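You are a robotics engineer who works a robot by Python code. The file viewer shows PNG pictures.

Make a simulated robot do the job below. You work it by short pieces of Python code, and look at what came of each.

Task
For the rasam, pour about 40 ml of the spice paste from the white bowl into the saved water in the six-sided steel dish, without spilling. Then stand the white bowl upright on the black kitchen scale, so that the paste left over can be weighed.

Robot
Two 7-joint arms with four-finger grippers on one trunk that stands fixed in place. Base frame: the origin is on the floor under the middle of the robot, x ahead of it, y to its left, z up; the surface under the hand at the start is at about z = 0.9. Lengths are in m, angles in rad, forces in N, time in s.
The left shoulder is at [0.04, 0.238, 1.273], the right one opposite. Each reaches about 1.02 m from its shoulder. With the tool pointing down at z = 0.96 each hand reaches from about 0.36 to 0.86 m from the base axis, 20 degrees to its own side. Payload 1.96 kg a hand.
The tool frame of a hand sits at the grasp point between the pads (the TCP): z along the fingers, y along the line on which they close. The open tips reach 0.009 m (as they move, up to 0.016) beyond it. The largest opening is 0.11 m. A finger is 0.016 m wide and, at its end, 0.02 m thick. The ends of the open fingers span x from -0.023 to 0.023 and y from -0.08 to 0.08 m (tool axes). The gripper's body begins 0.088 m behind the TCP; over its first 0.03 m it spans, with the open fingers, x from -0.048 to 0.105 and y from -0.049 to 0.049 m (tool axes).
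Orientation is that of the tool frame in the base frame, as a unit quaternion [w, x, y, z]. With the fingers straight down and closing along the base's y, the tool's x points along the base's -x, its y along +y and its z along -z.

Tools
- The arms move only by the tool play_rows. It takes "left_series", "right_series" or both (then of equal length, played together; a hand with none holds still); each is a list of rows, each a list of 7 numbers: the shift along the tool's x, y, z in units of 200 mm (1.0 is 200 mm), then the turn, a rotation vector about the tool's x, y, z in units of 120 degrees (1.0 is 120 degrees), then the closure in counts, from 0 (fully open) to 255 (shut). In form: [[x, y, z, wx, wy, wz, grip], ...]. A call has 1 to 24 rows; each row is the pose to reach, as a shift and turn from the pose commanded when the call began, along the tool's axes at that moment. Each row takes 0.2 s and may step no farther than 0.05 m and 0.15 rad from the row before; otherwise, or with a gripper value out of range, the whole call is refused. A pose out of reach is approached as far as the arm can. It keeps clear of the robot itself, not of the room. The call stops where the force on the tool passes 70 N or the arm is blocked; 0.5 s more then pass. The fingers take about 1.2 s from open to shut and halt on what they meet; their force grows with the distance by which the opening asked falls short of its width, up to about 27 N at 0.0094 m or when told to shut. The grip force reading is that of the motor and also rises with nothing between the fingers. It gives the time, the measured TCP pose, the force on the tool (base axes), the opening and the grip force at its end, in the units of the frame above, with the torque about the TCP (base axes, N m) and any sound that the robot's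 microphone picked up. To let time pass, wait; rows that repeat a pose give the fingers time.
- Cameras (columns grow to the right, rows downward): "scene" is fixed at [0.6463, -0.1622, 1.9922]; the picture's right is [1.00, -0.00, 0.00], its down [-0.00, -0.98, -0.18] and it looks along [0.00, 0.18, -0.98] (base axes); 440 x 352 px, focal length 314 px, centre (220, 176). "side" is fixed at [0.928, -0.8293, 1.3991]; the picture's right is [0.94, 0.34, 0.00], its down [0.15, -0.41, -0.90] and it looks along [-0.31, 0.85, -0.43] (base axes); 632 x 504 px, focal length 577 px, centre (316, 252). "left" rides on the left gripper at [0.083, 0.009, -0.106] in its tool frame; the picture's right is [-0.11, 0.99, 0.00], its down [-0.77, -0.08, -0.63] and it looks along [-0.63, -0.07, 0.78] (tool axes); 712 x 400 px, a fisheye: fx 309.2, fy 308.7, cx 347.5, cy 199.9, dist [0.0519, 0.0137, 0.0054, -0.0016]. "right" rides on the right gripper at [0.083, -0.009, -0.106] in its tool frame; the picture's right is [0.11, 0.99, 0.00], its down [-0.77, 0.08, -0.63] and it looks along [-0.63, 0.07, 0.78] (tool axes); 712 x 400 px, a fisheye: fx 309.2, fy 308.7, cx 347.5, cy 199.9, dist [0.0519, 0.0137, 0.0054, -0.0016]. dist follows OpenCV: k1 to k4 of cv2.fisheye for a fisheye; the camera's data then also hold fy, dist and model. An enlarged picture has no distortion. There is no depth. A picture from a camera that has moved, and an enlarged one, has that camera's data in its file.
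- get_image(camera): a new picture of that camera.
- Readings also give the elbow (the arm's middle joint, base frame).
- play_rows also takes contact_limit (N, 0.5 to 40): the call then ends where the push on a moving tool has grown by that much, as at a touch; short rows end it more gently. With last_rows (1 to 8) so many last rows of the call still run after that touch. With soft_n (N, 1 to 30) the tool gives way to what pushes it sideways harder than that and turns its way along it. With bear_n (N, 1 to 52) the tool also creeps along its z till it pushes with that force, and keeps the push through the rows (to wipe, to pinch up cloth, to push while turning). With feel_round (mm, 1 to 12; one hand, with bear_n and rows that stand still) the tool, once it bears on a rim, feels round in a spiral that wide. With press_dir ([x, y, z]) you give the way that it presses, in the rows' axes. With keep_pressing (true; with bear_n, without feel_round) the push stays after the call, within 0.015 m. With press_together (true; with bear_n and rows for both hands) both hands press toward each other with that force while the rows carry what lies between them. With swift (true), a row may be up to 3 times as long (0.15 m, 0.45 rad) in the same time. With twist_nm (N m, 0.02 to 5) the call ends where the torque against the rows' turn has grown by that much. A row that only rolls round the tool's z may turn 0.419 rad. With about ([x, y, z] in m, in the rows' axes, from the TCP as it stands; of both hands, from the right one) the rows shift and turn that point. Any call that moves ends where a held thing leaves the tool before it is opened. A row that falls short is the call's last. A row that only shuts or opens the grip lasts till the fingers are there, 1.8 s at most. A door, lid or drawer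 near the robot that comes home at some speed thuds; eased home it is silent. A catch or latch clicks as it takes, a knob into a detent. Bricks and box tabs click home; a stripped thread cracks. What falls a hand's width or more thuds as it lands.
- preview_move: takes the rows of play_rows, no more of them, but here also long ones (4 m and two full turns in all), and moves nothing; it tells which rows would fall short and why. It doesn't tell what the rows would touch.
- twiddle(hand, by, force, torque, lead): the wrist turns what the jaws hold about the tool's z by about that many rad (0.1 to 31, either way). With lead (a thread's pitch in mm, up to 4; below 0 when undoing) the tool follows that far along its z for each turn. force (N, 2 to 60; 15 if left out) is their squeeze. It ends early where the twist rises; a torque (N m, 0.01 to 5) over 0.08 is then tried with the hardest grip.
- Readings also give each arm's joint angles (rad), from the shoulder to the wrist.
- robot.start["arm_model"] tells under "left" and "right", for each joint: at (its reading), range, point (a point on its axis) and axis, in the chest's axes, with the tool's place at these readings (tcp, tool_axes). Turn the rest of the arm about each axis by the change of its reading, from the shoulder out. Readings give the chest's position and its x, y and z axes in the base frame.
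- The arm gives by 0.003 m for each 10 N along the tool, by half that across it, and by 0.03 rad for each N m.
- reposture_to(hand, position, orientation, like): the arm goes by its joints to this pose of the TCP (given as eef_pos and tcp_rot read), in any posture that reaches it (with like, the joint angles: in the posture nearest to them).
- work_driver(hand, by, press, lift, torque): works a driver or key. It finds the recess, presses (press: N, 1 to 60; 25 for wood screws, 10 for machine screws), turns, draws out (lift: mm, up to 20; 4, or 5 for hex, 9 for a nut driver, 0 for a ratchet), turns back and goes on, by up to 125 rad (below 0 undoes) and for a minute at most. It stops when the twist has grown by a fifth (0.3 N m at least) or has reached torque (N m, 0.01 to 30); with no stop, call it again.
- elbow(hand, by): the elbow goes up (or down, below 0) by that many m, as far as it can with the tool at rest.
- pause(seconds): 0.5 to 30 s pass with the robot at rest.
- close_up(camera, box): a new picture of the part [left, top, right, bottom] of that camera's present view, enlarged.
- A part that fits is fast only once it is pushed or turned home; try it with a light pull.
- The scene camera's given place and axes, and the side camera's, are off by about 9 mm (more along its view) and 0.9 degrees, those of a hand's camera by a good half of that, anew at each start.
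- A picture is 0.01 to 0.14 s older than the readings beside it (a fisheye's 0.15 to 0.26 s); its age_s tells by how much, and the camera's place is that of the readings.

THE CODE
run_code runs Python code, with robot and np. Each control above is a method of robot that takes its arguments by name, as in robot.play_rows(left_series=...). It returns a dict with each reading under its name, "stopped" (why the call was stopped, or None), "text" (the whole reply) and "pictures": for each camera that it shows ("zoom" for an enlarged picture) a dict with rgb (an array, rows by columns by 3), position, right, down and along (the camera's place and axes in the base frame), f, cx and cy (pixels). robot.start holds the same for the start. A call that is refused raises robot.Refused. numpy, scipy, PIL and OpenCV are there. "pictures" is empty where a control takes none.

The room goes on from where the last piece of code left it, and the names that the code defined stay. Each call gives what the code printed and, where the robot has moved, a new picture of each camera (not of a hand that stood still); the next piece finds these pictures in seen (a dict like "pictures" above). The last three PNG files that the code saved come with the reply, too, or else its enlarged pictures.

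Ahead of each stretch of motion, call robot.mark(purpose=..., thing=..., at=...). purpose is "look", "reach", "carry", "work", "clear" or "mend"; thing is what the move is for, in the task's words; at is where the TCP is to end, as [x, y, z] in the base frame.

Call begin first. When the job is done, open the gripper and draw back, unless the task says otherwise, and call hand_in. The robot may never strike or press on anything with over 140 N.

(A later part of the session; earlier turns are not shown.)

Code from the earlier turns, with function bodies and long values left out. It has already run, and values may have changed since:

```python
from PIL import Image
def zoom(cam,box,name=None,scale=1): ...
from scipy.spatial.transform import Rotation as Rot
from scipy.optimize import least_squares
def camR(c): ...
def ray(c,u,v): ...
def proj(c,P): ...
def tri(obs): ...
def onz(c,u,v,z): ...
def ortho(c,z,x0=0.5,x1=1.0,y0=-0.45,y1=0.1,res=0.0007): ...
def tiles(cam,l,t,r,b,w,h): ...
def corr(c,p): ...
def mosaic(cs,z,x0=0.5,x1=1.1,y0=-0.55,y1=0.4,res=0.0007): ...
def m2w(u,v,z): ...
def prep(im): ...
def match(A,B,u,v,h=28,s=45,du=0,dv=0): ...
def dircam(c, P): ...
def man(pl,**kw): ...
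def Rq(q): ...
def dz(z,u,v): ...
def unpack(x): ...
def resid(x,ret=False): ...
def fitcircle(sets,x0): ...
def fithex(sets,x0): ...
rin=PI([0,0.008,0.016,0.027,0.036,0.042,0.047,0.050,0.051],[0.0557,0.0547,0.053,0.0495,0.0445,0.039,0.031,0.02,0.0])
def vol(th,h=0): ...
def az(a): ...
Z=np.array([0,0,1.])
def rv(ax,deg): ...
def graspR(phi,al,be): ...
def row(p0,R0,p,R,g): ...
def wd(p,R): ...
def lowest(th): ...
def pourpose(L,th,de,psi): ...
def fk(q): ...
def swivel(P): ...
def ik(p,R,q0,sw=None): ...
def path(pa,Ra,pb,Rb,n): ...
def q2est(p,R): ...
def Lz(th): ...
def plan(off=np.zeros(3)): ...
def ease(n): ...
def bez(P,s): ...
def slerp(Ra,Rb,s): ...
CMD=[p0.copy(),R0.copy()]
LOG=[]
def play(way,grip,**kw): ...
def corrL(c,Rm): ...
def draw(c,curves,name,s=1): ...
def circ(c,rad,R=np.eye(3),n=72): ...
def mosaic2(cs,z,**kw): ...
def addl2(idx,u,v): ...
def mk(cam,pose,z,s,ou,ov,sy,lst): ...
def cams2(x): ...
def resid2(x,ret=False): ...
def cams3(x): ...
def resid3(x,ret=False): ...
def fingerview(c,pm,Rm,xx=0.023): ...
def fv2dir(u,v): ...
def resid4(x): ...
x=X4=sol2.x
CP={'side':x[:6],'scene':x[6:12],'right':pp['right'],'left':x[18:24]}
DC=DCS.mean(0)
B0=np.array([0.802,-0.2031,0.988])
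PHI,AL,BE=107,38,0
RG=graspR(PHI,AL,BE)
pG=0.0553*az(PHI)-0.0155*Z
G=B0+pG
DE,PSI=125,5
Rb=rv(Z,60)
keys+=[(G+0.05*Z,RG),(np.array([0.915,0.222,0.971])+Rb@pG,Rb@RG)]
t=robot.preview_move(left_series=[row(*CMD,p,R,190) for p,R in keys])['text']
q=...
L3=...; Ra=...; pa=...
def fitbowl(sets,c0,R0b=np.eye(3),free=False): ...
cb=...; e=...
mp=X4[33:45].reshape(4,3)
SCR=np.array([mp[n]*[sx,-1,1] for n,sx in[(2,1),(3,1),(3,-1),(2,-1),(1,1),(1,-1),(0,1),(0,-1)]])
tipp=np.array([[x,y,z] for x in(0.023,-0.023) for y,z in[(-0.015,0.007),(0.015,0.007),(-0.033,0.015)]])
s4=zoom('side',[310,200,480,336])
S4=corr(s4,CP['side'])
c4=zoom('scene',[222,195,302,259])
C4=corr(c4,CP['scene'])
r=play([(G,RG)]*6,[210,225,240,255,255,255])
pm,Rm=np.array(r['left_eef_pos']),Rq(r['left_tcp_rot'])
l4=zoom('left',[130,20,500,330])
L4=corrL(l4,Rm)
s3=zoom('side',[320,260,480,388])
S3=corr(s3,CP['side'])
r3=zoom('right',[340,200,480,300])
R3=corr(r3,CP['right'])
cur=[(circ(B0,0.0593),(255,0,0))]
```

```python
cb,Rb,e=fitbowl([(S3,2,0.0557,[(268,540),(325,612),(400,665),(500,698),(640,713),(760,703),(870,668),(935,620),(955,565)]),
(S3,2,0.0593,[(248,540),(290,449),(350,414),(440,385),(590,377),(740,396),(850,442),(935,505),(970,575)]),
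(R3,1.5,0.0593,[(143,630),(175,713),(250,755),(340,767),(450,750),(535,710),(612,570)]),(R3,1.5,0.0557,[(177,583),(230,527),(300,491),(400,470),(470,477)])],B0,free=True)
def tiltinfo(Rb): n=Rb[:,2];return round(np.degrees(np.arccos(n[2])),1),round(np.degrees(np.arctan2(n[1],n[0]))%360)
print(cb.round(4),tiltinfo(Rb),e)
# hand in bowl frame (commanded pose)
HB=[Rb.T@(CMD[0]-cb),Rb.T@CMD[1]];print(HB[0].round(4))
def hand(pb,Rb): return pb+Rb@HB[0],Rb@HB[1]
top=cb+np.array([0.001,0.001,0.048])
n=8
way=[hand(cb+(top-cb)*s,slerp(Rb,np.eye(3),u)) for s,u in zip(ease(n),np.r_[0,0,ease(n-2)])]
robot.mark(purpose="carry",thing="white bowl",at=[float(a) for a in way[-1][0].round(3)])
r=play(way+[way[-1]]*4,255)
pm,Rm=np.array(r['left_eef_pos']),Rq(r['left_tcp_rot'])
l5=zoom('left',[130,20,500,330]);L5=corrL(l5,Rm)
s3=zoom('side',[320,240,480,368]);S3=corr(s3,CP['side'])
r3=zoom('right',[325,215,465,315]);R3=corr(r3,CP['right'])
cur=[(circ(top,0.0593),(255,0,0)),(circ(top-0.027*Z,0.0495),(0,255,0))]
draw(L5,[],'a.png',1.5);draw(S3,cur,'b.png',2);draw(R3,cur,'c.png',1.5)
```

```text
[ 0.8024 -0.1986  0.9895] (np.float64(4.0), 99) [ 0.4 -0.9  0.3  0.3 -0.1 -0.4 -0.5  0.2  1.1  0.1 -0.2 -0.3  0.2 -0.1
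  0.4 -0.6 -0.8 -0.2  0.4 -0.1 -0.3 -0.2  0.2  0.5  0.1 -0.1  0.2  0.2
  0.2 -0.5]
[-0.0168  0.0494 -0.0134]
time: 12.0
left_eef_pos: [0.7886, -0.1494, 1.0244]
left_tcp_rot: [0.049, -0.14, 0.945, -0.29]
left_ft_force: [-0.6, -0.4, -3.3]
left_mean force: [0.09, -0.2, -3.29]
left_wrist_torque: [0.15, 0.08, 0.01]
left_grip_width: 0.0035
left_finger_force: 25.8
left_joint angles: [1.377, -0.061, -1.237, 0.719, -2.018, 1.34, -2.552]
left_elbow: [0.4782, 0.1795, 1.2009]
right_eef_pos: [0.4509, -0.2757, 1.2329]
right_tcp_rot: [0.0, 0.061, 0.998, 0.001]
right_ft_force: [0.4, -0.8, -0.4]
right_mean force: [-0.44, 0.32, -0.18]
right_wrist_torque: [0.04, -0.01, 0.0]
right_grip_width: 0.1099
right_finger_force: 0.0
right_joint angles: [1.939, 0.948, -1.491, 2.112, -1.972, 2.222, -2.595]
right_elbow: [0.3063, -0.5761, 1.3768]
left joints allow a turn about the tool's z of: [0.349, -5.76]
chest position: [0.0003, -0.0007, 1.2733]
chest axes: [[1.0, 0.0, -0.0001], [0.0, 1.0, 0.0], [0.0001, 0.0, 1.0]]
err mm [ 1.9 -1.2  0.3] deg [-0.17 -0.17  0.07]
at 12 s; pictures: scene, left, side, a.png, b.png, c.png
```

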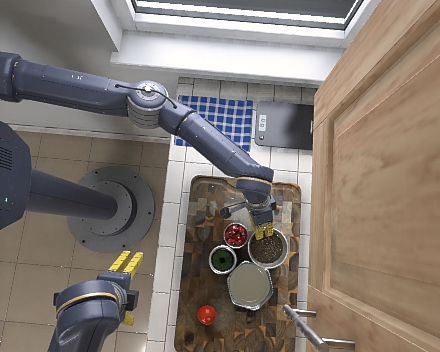

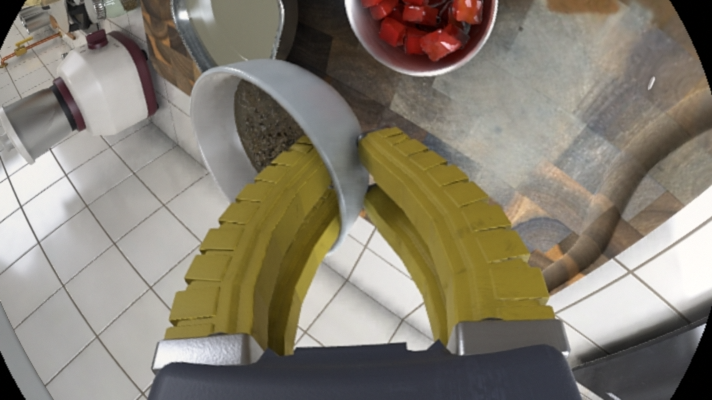

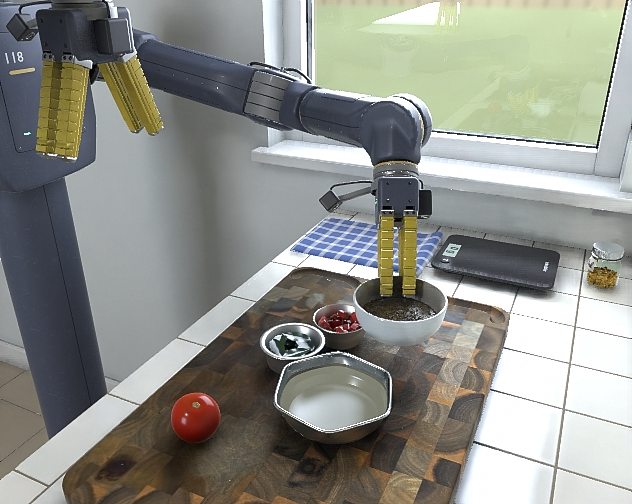

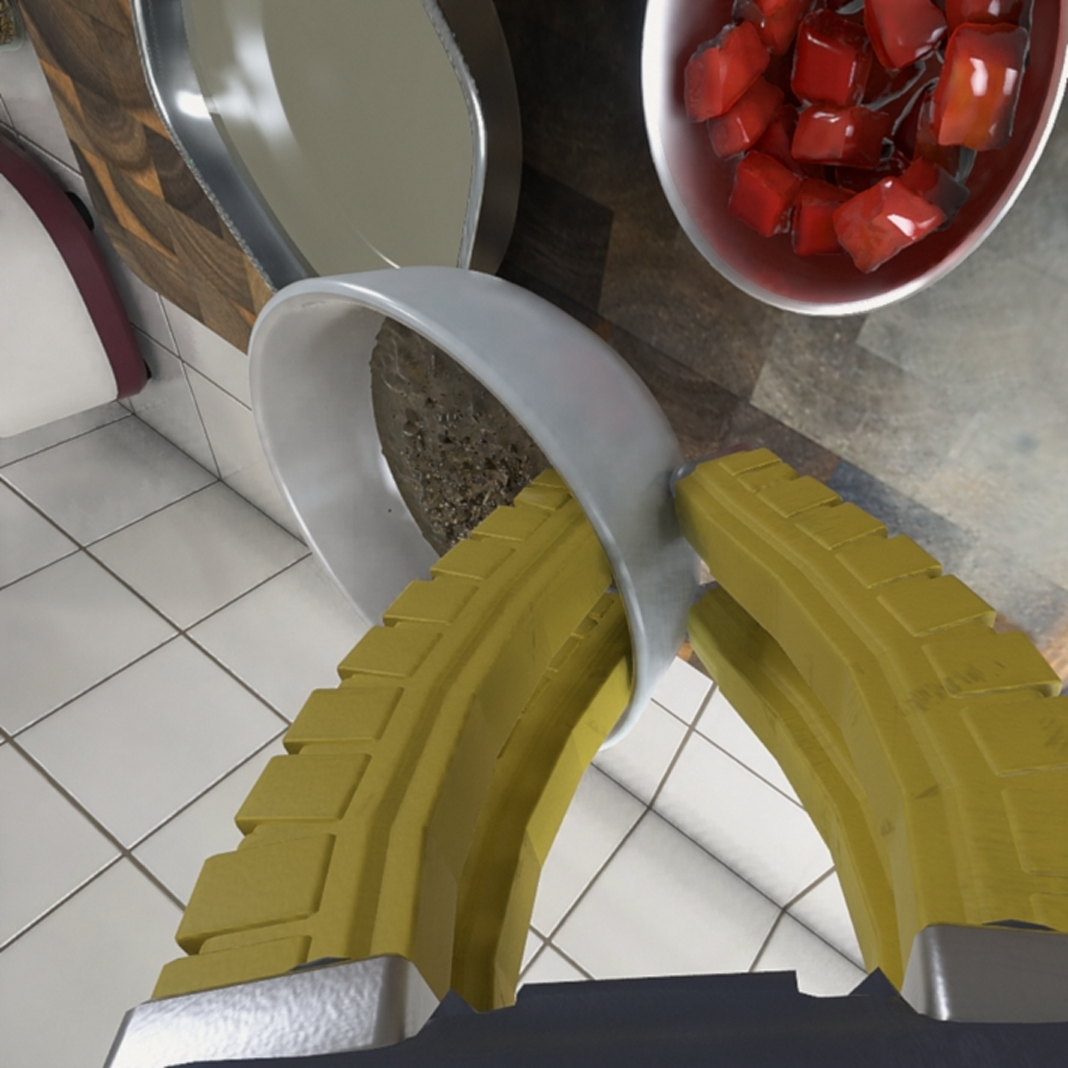

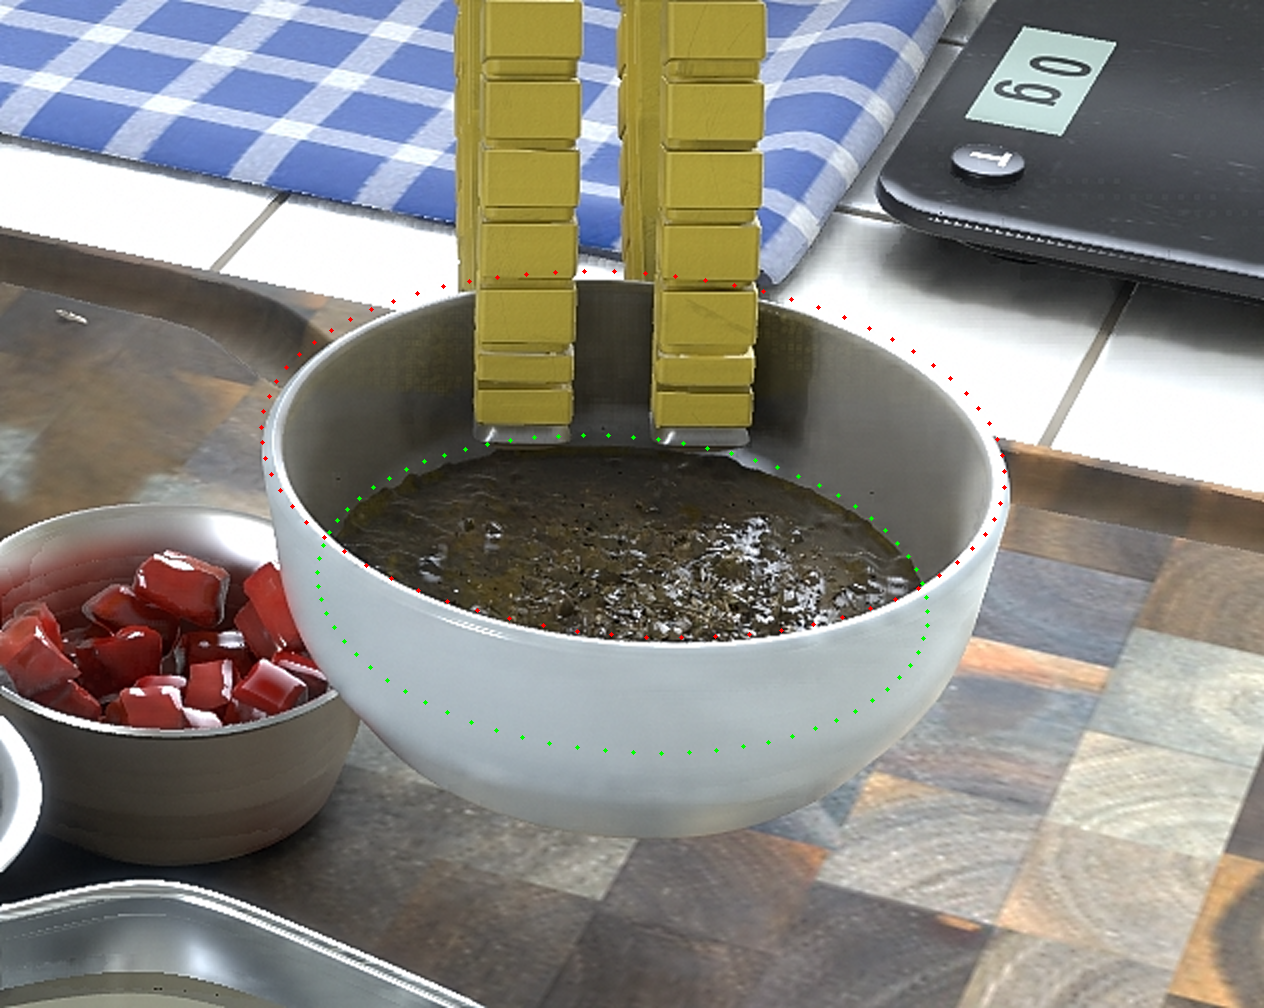

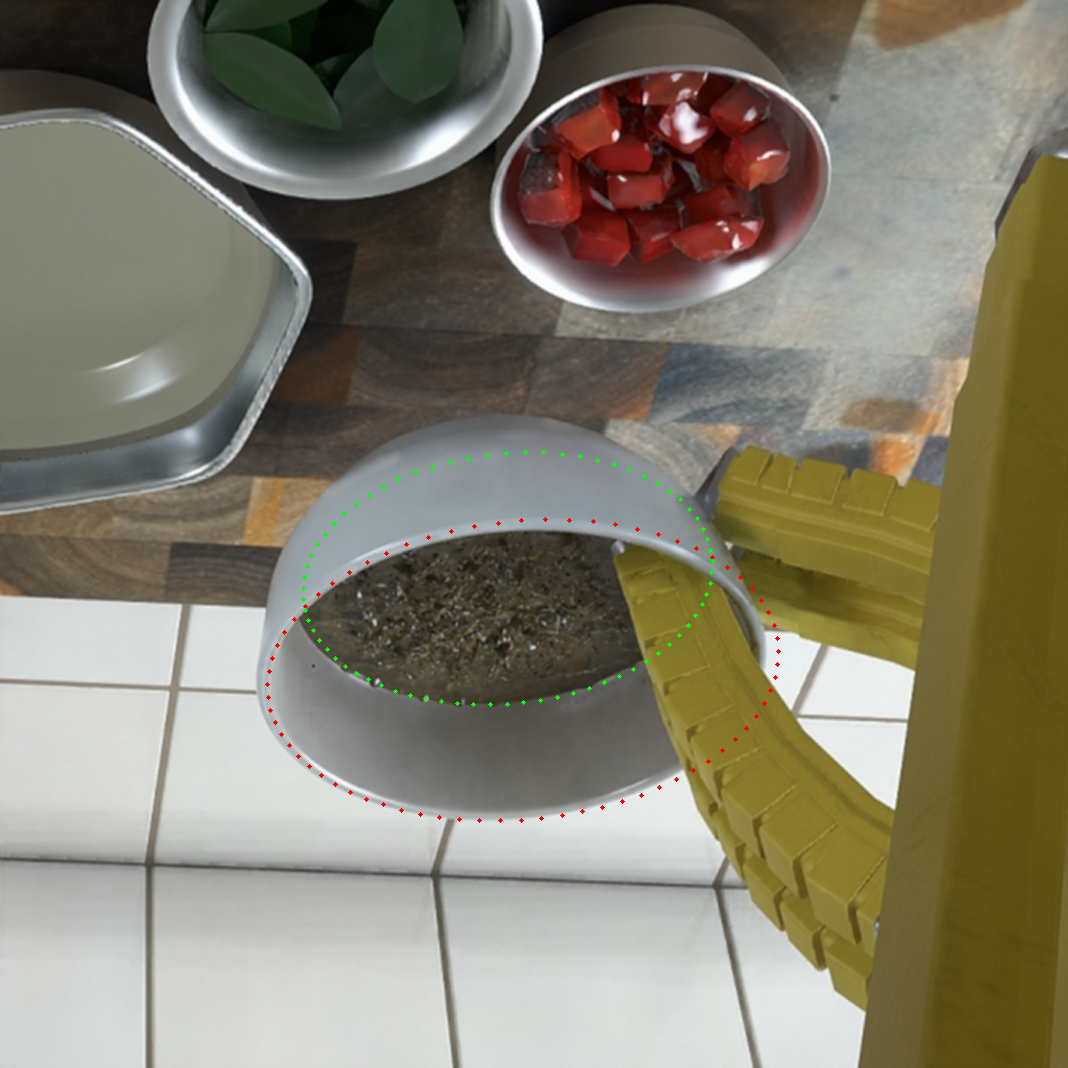

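```python
cb,Rb,e=fitbowl([(S3,2,0.0557,[(283,450),(330,535),(410,590),(520,628),(660,643),(790,634),(900,598),(965,550),(992,485)]),
(S3,2,0.0593,[(263,450),(305,365),(380,318),(450,295),(615,280),(780,304),(880,348),(965,412),(1010,490)]),
(R3,1.5,0.0593,[(257,690),(290,757),(370,803),(470,819),(580,808),(680,770),(765,645)]),(R3,1.5,0.0557,[(300,617),(360,570),(440,541),(530,531),(610,539)])],top,free=True)
print(cb.round(4),tiltinfo(Rb),e)
HB=[Rb.T@(CMD[0]-cb),Rb.T@CMD[1]];print(HB[0].round(4))
DB=[270,345,375,429];RBX=[280,205,375,280]
ref_s=zoom('side',DB);ref_r=zoom('right',RBX)
DE,PSI=125,5
LXY=(DC-0.014*az(PHI+DE+PSI))[:2]
def Lz(th): return DC[2]-lowest(th)+0.009
def pp_(th): return pourpose(np.r_[LXY,Lz(th)],th,DE,PSI)
L0=cb+Rb@(0.0575*az(PHI+DE));n=13
way=[]
for s in ease(n):
    th=22*s**1.3;L=L0+(np.r_[LXY,Lz(22)]-L0)*np.array([s,s,s**1.5])
    pb,R=pourpose(L,th,DE,PSI*s);way.append(hand(pb,R@slerp(Rb,np.eye(3),s)))
t=robot.preview_move(left_series=[row(*CMD,p,R,255) for p,R in way+[hand(*pp_(a)) for a in(28,34,40,46,52)]])['text'];print(t)
assert t.startswith('every')
robot.mark(purpose="carry",thing="white bowl",at=[float(a) for a in way[-1][0].round(3)])
r=play(way,255)
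def look(th):
    global S3,R3,C3
    pb,R=pp_(th)
    S3=corr(zoom('side',[262,285,462,445]),CP['side']);R3=corr(zoom('right',[275,195,425,330]),CP['right']);C3=corr(zoom('scene',[210,232,310,312]),CP['scene'])
    cur=[(circ(pb,0.0593,R,36),(255,0,0))]
    draw(S3,cur,'a.png',2);draw(R3,cur,'b.png',1.5);draw(C3,cur,'c.png',2.5)
look(22)
```

```text
[ 0.8045 -0.2004  1.0365] (np.float64(0.6), 301) [ 0.4  0.   0.2  0.2 -0.2 -0.2 -0.2  0.2  1.  -0.  -0.2  0.   0.3  0.4
  0.5 -0.6 -1.   0.2 -0.3  0.   0.4  0.1 -0.1 -0.1  0.1 -0.1  0.2  0.2
  0.  -0.1]
[-0.0178  0.0521 -0.0129]
every row is in reach
time: 15.1
left_eef_pos: [0.7715, -0.2087, 1.0406]
left_tcp_rot: [0.187, -0.139, 0.96, -0.154]
left_ft_force: [-0.5, -0.1, -2.9]
left_wrist_torque: [0.14, 0.07, -0.02]
left_grip_width: 0.0032
left_finger_force: 25.4
left_joint angles: [1.471, -0.202, -1.443, 0.798, -2.356, 1.381, -2.217]
left_elbow: [0.4662, 0.1147, 1.2357]
right_eef_pos: [0.4509, -0.2759, 1.2328]
right_tcp_rot: [0.0, 0.061, 0.998, 0.001]
right_ft_force: [0.0, 0.8, 1.0]
right_wrist_torque: [-0.01, 0.01, 0.01]
right_grip_width: 0.1099
right_finger_force: 0.2
right_joint angles: [1.939, 0.948, -1.491, 2.112, -1.972, 2.222, -2.595]
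right_elbow: [0.3063, -0.5761, 1.3768]
left joints allow a turn about the tool's z of: [0.873, -5.411]
chest position: [0.0003, -0.001, 1.2733]
chest axes: [[1.0, 0.0, -0.0001], [0.0, 1.0, 0.0002], [0.0001, -0.0002, 1.0]]
err mm [ 0.1 -0.9  1.2] deg [-0.08  0.06  0.23]
at 15 s; pictures: scene, left, side, a.png, b.png, c.png
```

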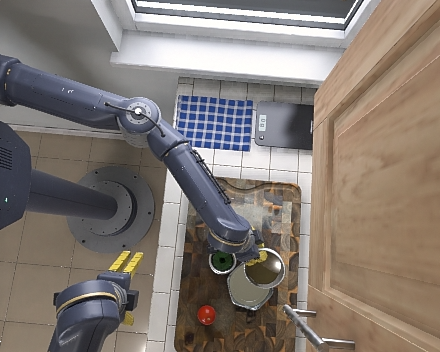

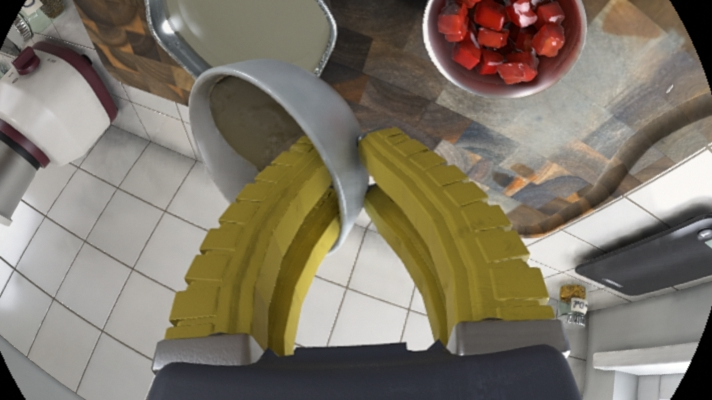

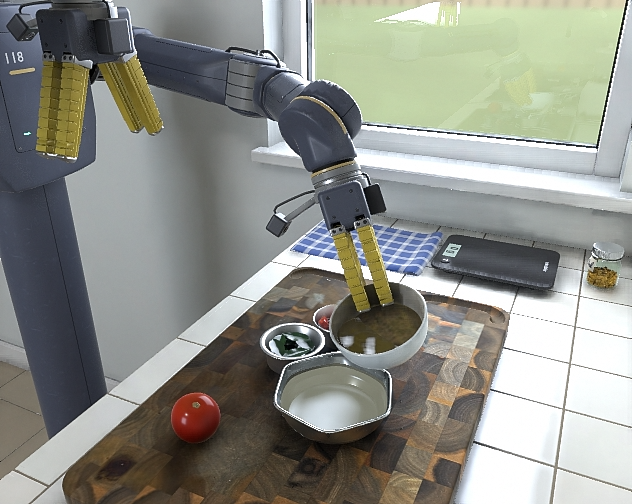

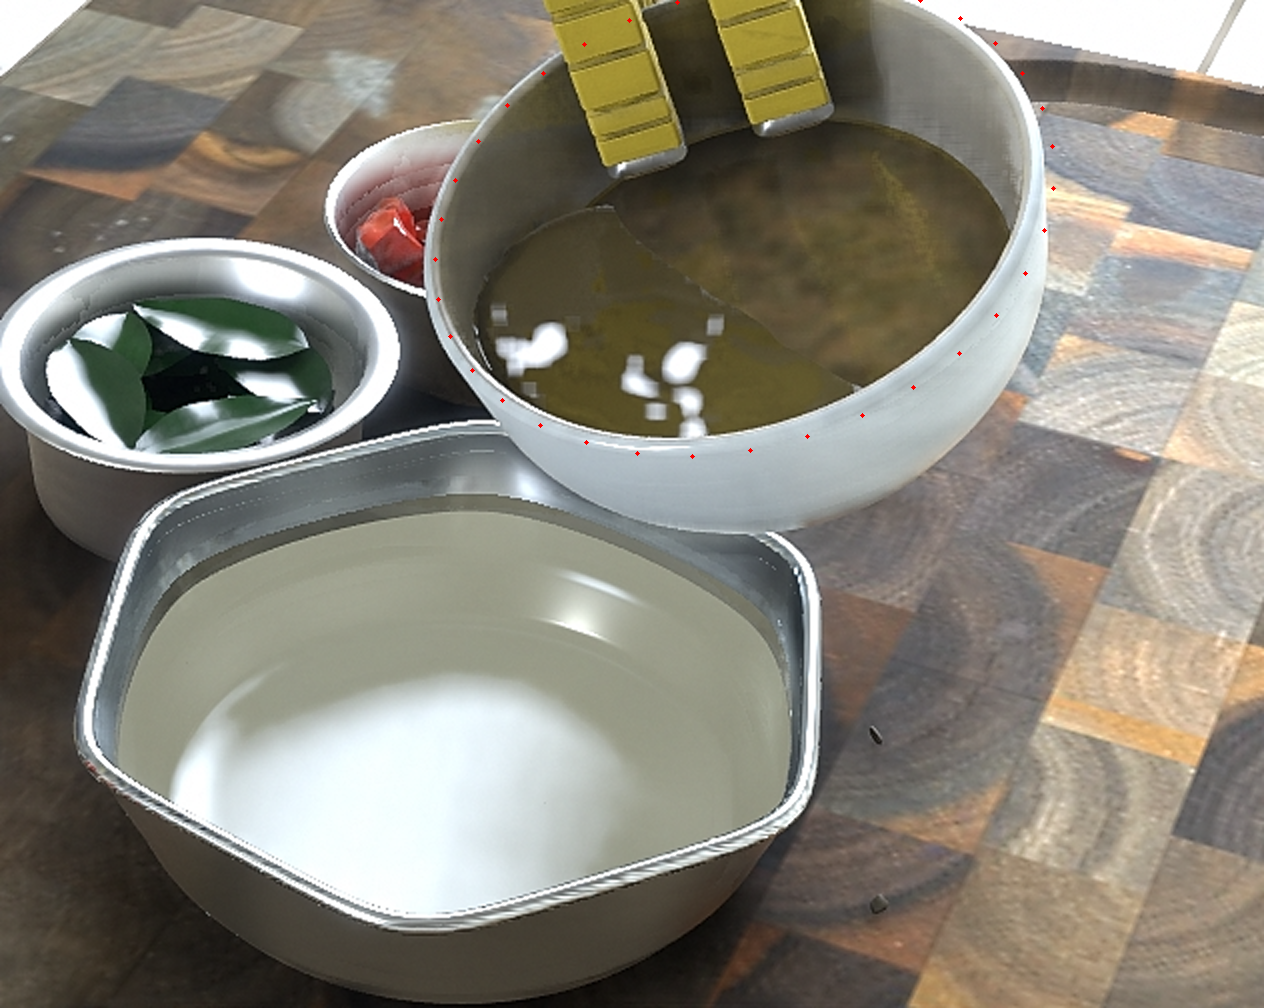

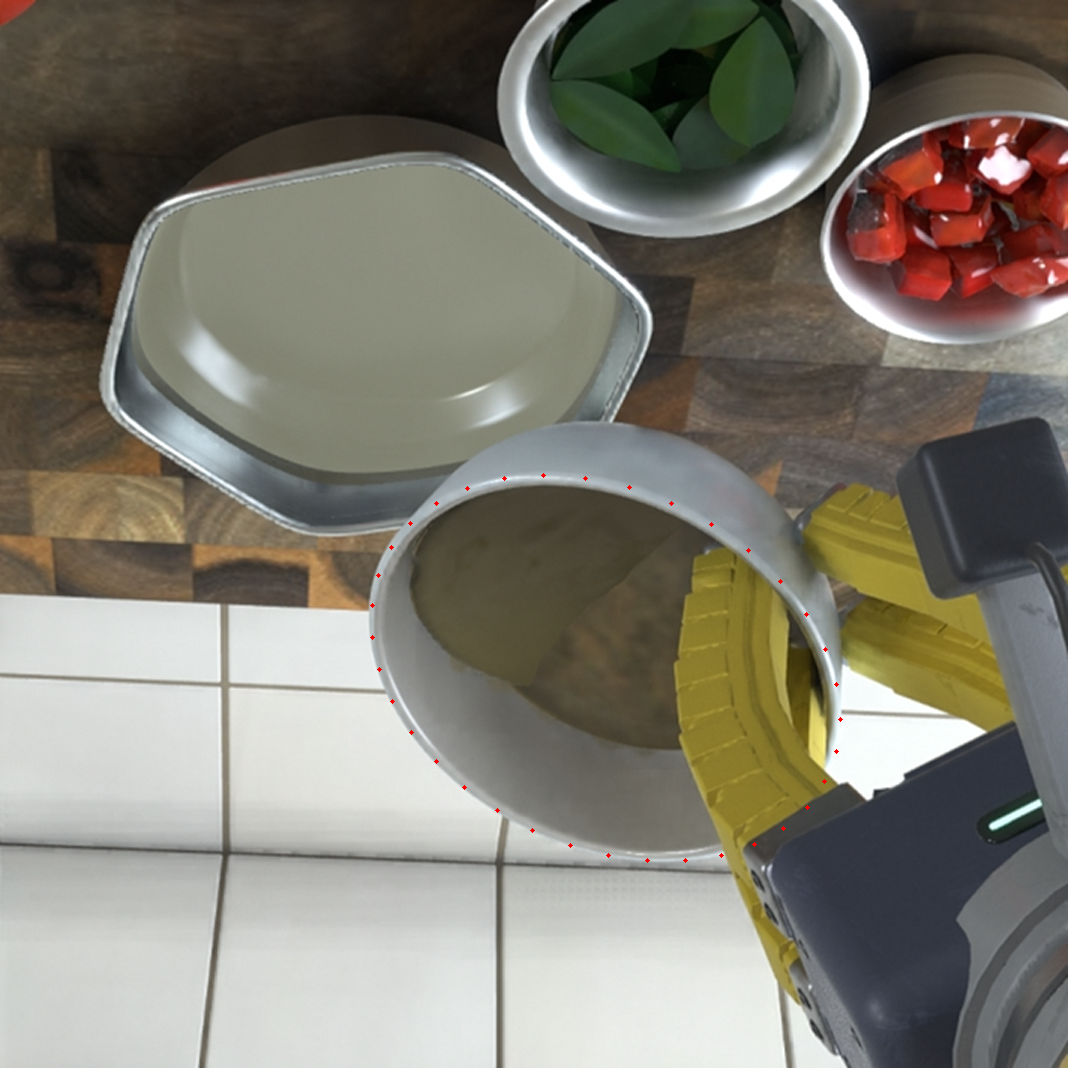

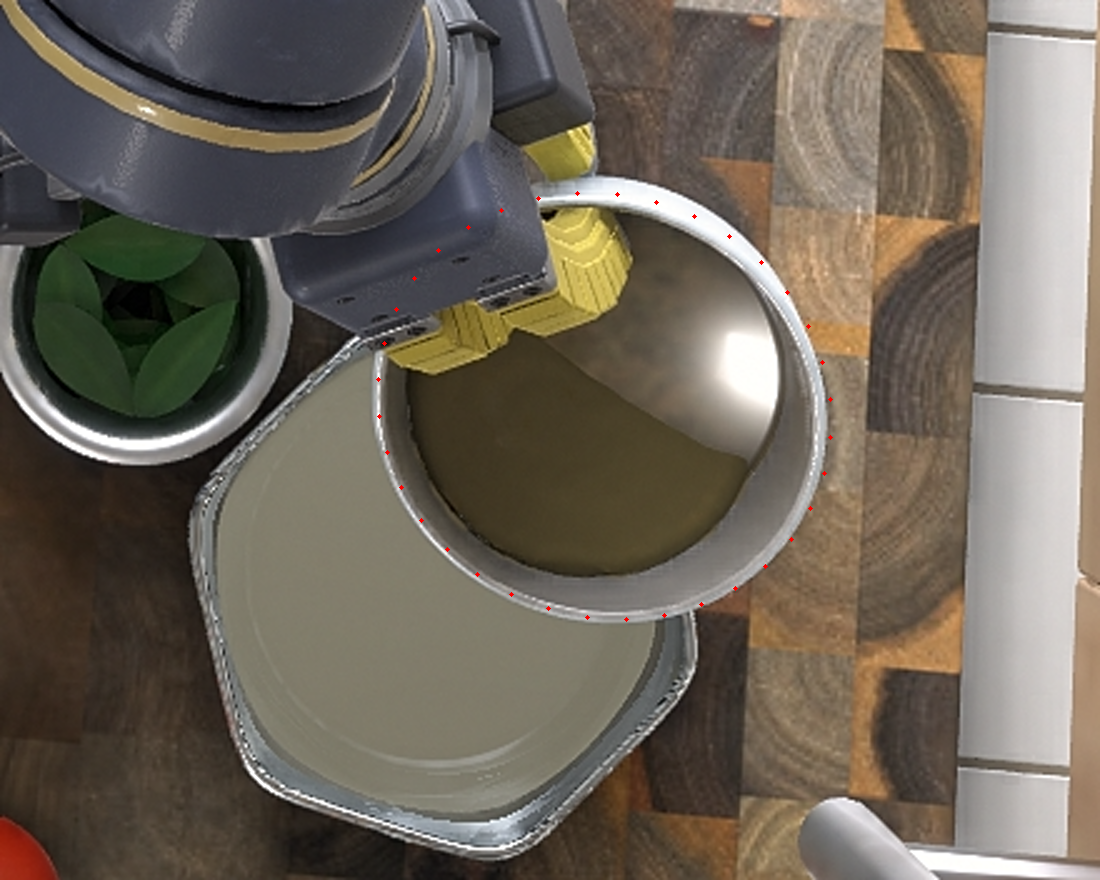

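```python
pb,R=pp_(22)
cb,Rb,e=fitbowl([(S3,2,0.0593,[(424,265),(440,195),(480,122),(545,57),(960,25),(1020,85),(1045,165)]),(S3,2,0.0557,[(445,315),(500,385),(580,425),(680,437),(790,416),(890,370),(970,300),(1020,220)]),
(R3,1.5,0.0593,[(369,630),(395,715),(460,788),(550,840),(650,860),(720,855)]),(R3,1.5,0.0557,[(425,527),(480,494),(560,485),(640,501),(710,535)]),
(C3,2.5,0.0593,[(373,400),(397,493),(470,578),(610,624),(740,585),(805,510),(828,420)])],pb,R,free=True)
print(pb.round(4),cb.round(4),tiltinfo(Rb),e)
front=[(C3,2.5,[(410,385),(418,440),(450,505),(500,552),(560,573),(620,575),(680,555),(725,510),(748,463)]),(S3,2,[(612,207),(560,216),(510,250),(482,290),(477,330)]),(R3,1.5,[(413,570),(420,620),(460,662),(500,682),(528,684)])]
back=[(C3,2.5,[(748,463),(700,441),(640,412),(590,375),(545,340)]),(S3,2,[(612,207),(625,235),(690,280),(760,325),(810,360),(858,385)]),(R3,1.5,[(528,684),(545,650),(580,610),(625,578),(675,528)])]
def hitwall(c,u,v,cb,Rb):
    o,d=ray(c,u,v);t=np.linalg.norm(cb-o)+np.arange(-0.08,0.1,0.0001);P=o+t[:,None]*d;Q=(P-cb)@Rb
    ins=(Q[:,2]<0)&(Q[:,2]>-0.051)&(np.hypot(Q[:,0],Q[:,1])<rin(np.clip(-Q[:,2],0,0.051)))
    if not ins.any(): return None,None
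    i=np.where(ins)[0][-1];return P[i],Q[i]
for nm,S in(('front',front),('back',back),('film',[(S3,2,[(720,133),(860,121),(940,150),(1000,210)]),(R3,1.5,[(570,724),(660,749)])])):
    for c,s,pl in S:
        print(nm,[(round(float(P[2]),4),round(float(-Q[2]),4),round(float(np.hypot(*Q[:2])),4)) for P,Q in [hitwall(c,u/s,v/s,cb,Rb) for u,v in pl] if P is not None])
print('lip',(cb+Rb@(0.0557*az(PHI+DE))).round(4))
P,e=tri([(C3,748/2.5,463/2.5),(R3,528/1.5,684/1.5)]);print(P,e,((P-cb)@Rb).round(4))
ims=[]
for z in(1.0,1.004,1.008):
    ims.append(np.hstack([ortho(c,z,0.72,0.87,-0.33,-0.19,0.0004) for c in(S3,R3,C3)]))
Image.fromarray(np.clip(np.vstack(ims)*1.5,0,255).astype(np.uint8)).save('a.png')
for z in(0.996,1.0,1.004,1.008):
    print(z)
    for c,s,pl in back: print('   ',[(round(float((onz(c,u/s,v/s,z)-cb)@az(147)*1000)),round(float((onz(c,u/s,v/s,z)-cb)@az(237)*1000),1)) for u,v in pl])
```

```text
[ 0.7922 -0.2604  1.04  ] [ 0.7902 -0.2613  1.0408] (np.float64(22.0), 236) [ 0.1 -0.4  0.2  0.9 -0.5 -0.2  0.4  1.3  0.5  0.3  0.1 -0.3 -0.2 -0.2
  0.8 -0.4  0.3  0.3  0.2 -0.2  0.2 -0.6  0.1  0.1  0.2  0.3 -0.4 -0.3
  0.1 -0.1 -0.3 -0.2  0.8]
front [(1.0095, 0.0208, 0.0517), (1.0088, 0.0173, 0.0526), (1.0088, 0.0137, 0.0535), (1.0097, 0.0118, 0.0539), (1.0098, 0.0134, 0.0536), (1.0111, 0.0153, 0.0531), (1.0128, 0.0188, 0.0522), (1.0118, 0.0259, 0.0499), (1.011, 0.0318, 0.0471)]
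front [(1.0116, 0.0318, 0.0471), (1.0131, 0.0259, 0.0499), (1.0126, 0.0205, 0.0517), (1.0121, 0.0162, 0.0529), (1.0109, 0.0142, 0.0534)]
front [(1.0088, 0.0157, 0.0531), (1.0117, 0.0169, 0.0527), (1.0126, 0.0227, 0.051), (1.0128, 0.0276, 0.0492), (1.0115, 0.0318, 0.0471)]
back [(1.011, 0.0318, 0.0471), (0.9973, 0.0436, 0.037), (0.9901, 0.0494, 0.0236), (0.9893, 0.0505, 0.0131), (0.99, 0.0502, 0.0172)]
back [(1.0116, 0.0318, 0.0471), (1.0064, 0.0369, 0.0437), (0.999, 0.0465, 0.032), (0.9962, 0.0503, 0.0153), (0.9958, 0.0508, 0.0053), (0.9965, 0.0504, 0.0144)]
back [(1.0115, 0.0318, 0.0471), (1.0035, 0.0398, 0.0413), (0.9965, 0.0476, 0.0294), (0.995, 0.0504, 0.0132), (0.9946, 0.0505, 0.0108)]
film [(1.0238, 0.029, 0.0486), (1.0311, 0.0287, 0.0487), (1.0323, 0.0289, 0.0486), (1.0307, 0.0287, 0.0487)]
film [(1.0197, 0.0289, 0.0486), (1.0279, 0.0285, 0.0488)]
lip [ 0.7622 -0.3047  1.02  ]
[ 0.8353 -0.2779  1.0121] [0.0004 0.0004] [ 0.0362 -0.0295 -0.0309]
0.996
    [(-51, -10.3), (-36, -8.3), (-18, -6.0), (-2, -7.1), (14, -8.4)]
    [(66, -30.0), (56, -25.0), (35, -24.2), (14, -24.4), (-1, -23.7), (-13, -25.2)]
    [(-66, -23.5), (-50, -19.0), (-30, -17.4), (-12, -20.0), (12, -19.3)]
1.0
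    [(-50, -10.3), (-36, -8.3), (-18, -6.0), (-1, -7.1), (14, -8.5)]
    [(61, -25.7), (51, -20.7), (30, -20.0), (10, -20.1), (-5, -19.5), (-17, -20.9)]
    [(-61, -20.4), (-46, -15.9), (-26, -14.3), (-8, -16.9), (16, -16.2)]
1.004
    [(-49, -10.3), (-35, -8.3), (-17, -6.1), (0, -7.1), (15, -8.5)]
    [(56, -21.4), (46, -16.4), (26, -15.7), (6, -15.8), (-9, -15.2), (-21, -16.7)]
    [(-56, -17.3), (-41, -12.9), (-21, -11.2), (-4, -13.8), (20, -13.2)]
1.008
    [(-48, -10.4), (-34, -8.3), (-16, -6.1), (0, -7.2), (16, -8.5)]
    [(51, -17.1), (42, -12.2), (21, -11.5), (1, -11.6), (-13, -11.0), (-25, -12.4)]
    [(-51, -14.1), (-36, -9.8), (-17, -8.2), (0, -10.7), (24, -10.1)]
at 15 s; pictures: a.png
```

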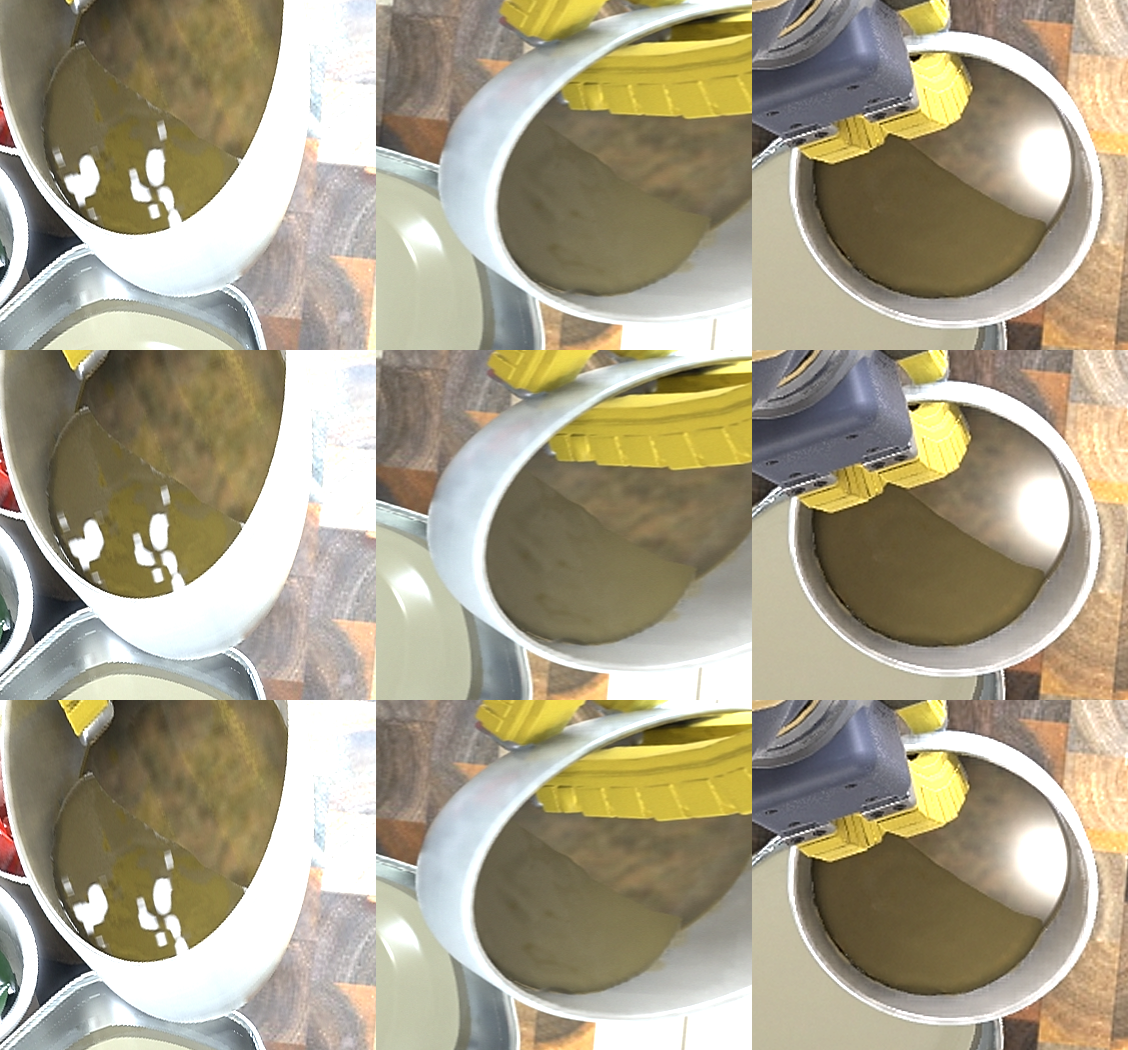

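```python
LXY0=LXY.copy();LXY=(DC+0.000*az(PHI+DE+PSI))[:2]
ths=22+15*np.interp(np.linspace(0,1,17)[1:],[0,0.08,0.4,0.9,1],[0,0.06,0.56,0.97,1])
sh=np.r_[ease(6),np.ones(10)]
way=[hand(*pourpose(np.r_[LXY0+(LXY-LXY0)*s,Lz(th)],th,DE,PSI)) for th,s in zip(ths,sh)]
t=robot.preview_move(left_series=[row(*CMD,p,R,255) for p,R in way+[hand(*pp_(a)) for a in(40,44,48,52)]])['text'];print(t)
assert t.startswith('every')
robot.mark(purpose="work",thing="spice paste into the six-sided steel dish",at=[float(a) for a in way[-1][0].round(3)])
r=play(way,255);TH=37
look(37)
g1s=zoom('side',DB);g1r=zoom('right',RBX)
```

```text
every row is in reach
time: 21.1
left_eef_pos: [0.7602, -0.2262, 1.0472]
left_tcp_rot: [0.269, -0.106, 0.956, -0.057]
left_ft_force: [0.5, 0.8, -4.0]
left_wrist_torque: [0.12, 0.07, -0.01]
left_grip_width: 0.0032
left_finger_force: 25.8
left_joint angles: [1.536, -0.304, -1.616, 0.785, -2.482, 1.464, -2.157]
left_elbow: [0.4514, 0.074, 1.2562]
right_eef_pos: [0.4509, -0.2757, 1.2329]
right_tcp_rot: [0.0, 0.061, 0.998, 0.001]
right_ft_force: [0.1, -0.1, 0.5]
right_wrist_torque: [0.01, 0.04, -0.01]
right_grip_width: 0.1099
right_finger_force: 0.2
right_joint angles: [1.939, 0.948, -1.491, 2.112, -1.972, 2.222, -2.595]
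right_elbow: [0.3063, -0.5761, 1.3768]
left joints allow a turn about the tool's z of: [0.873, -5.236]
chest position: [0.0003, -0.0008, 1.2733]
chest axes: [[1.0, 0.0, -0.0001], [0.0, 1.0, 0.0001], [0.0001, -0.0001, 1.0]]
err mm [1.  0.4 0.1] deg [-0.04  0.02  0.19]
at 22 s; pictures: scene, left, side, a.png, b.png, c.png
```

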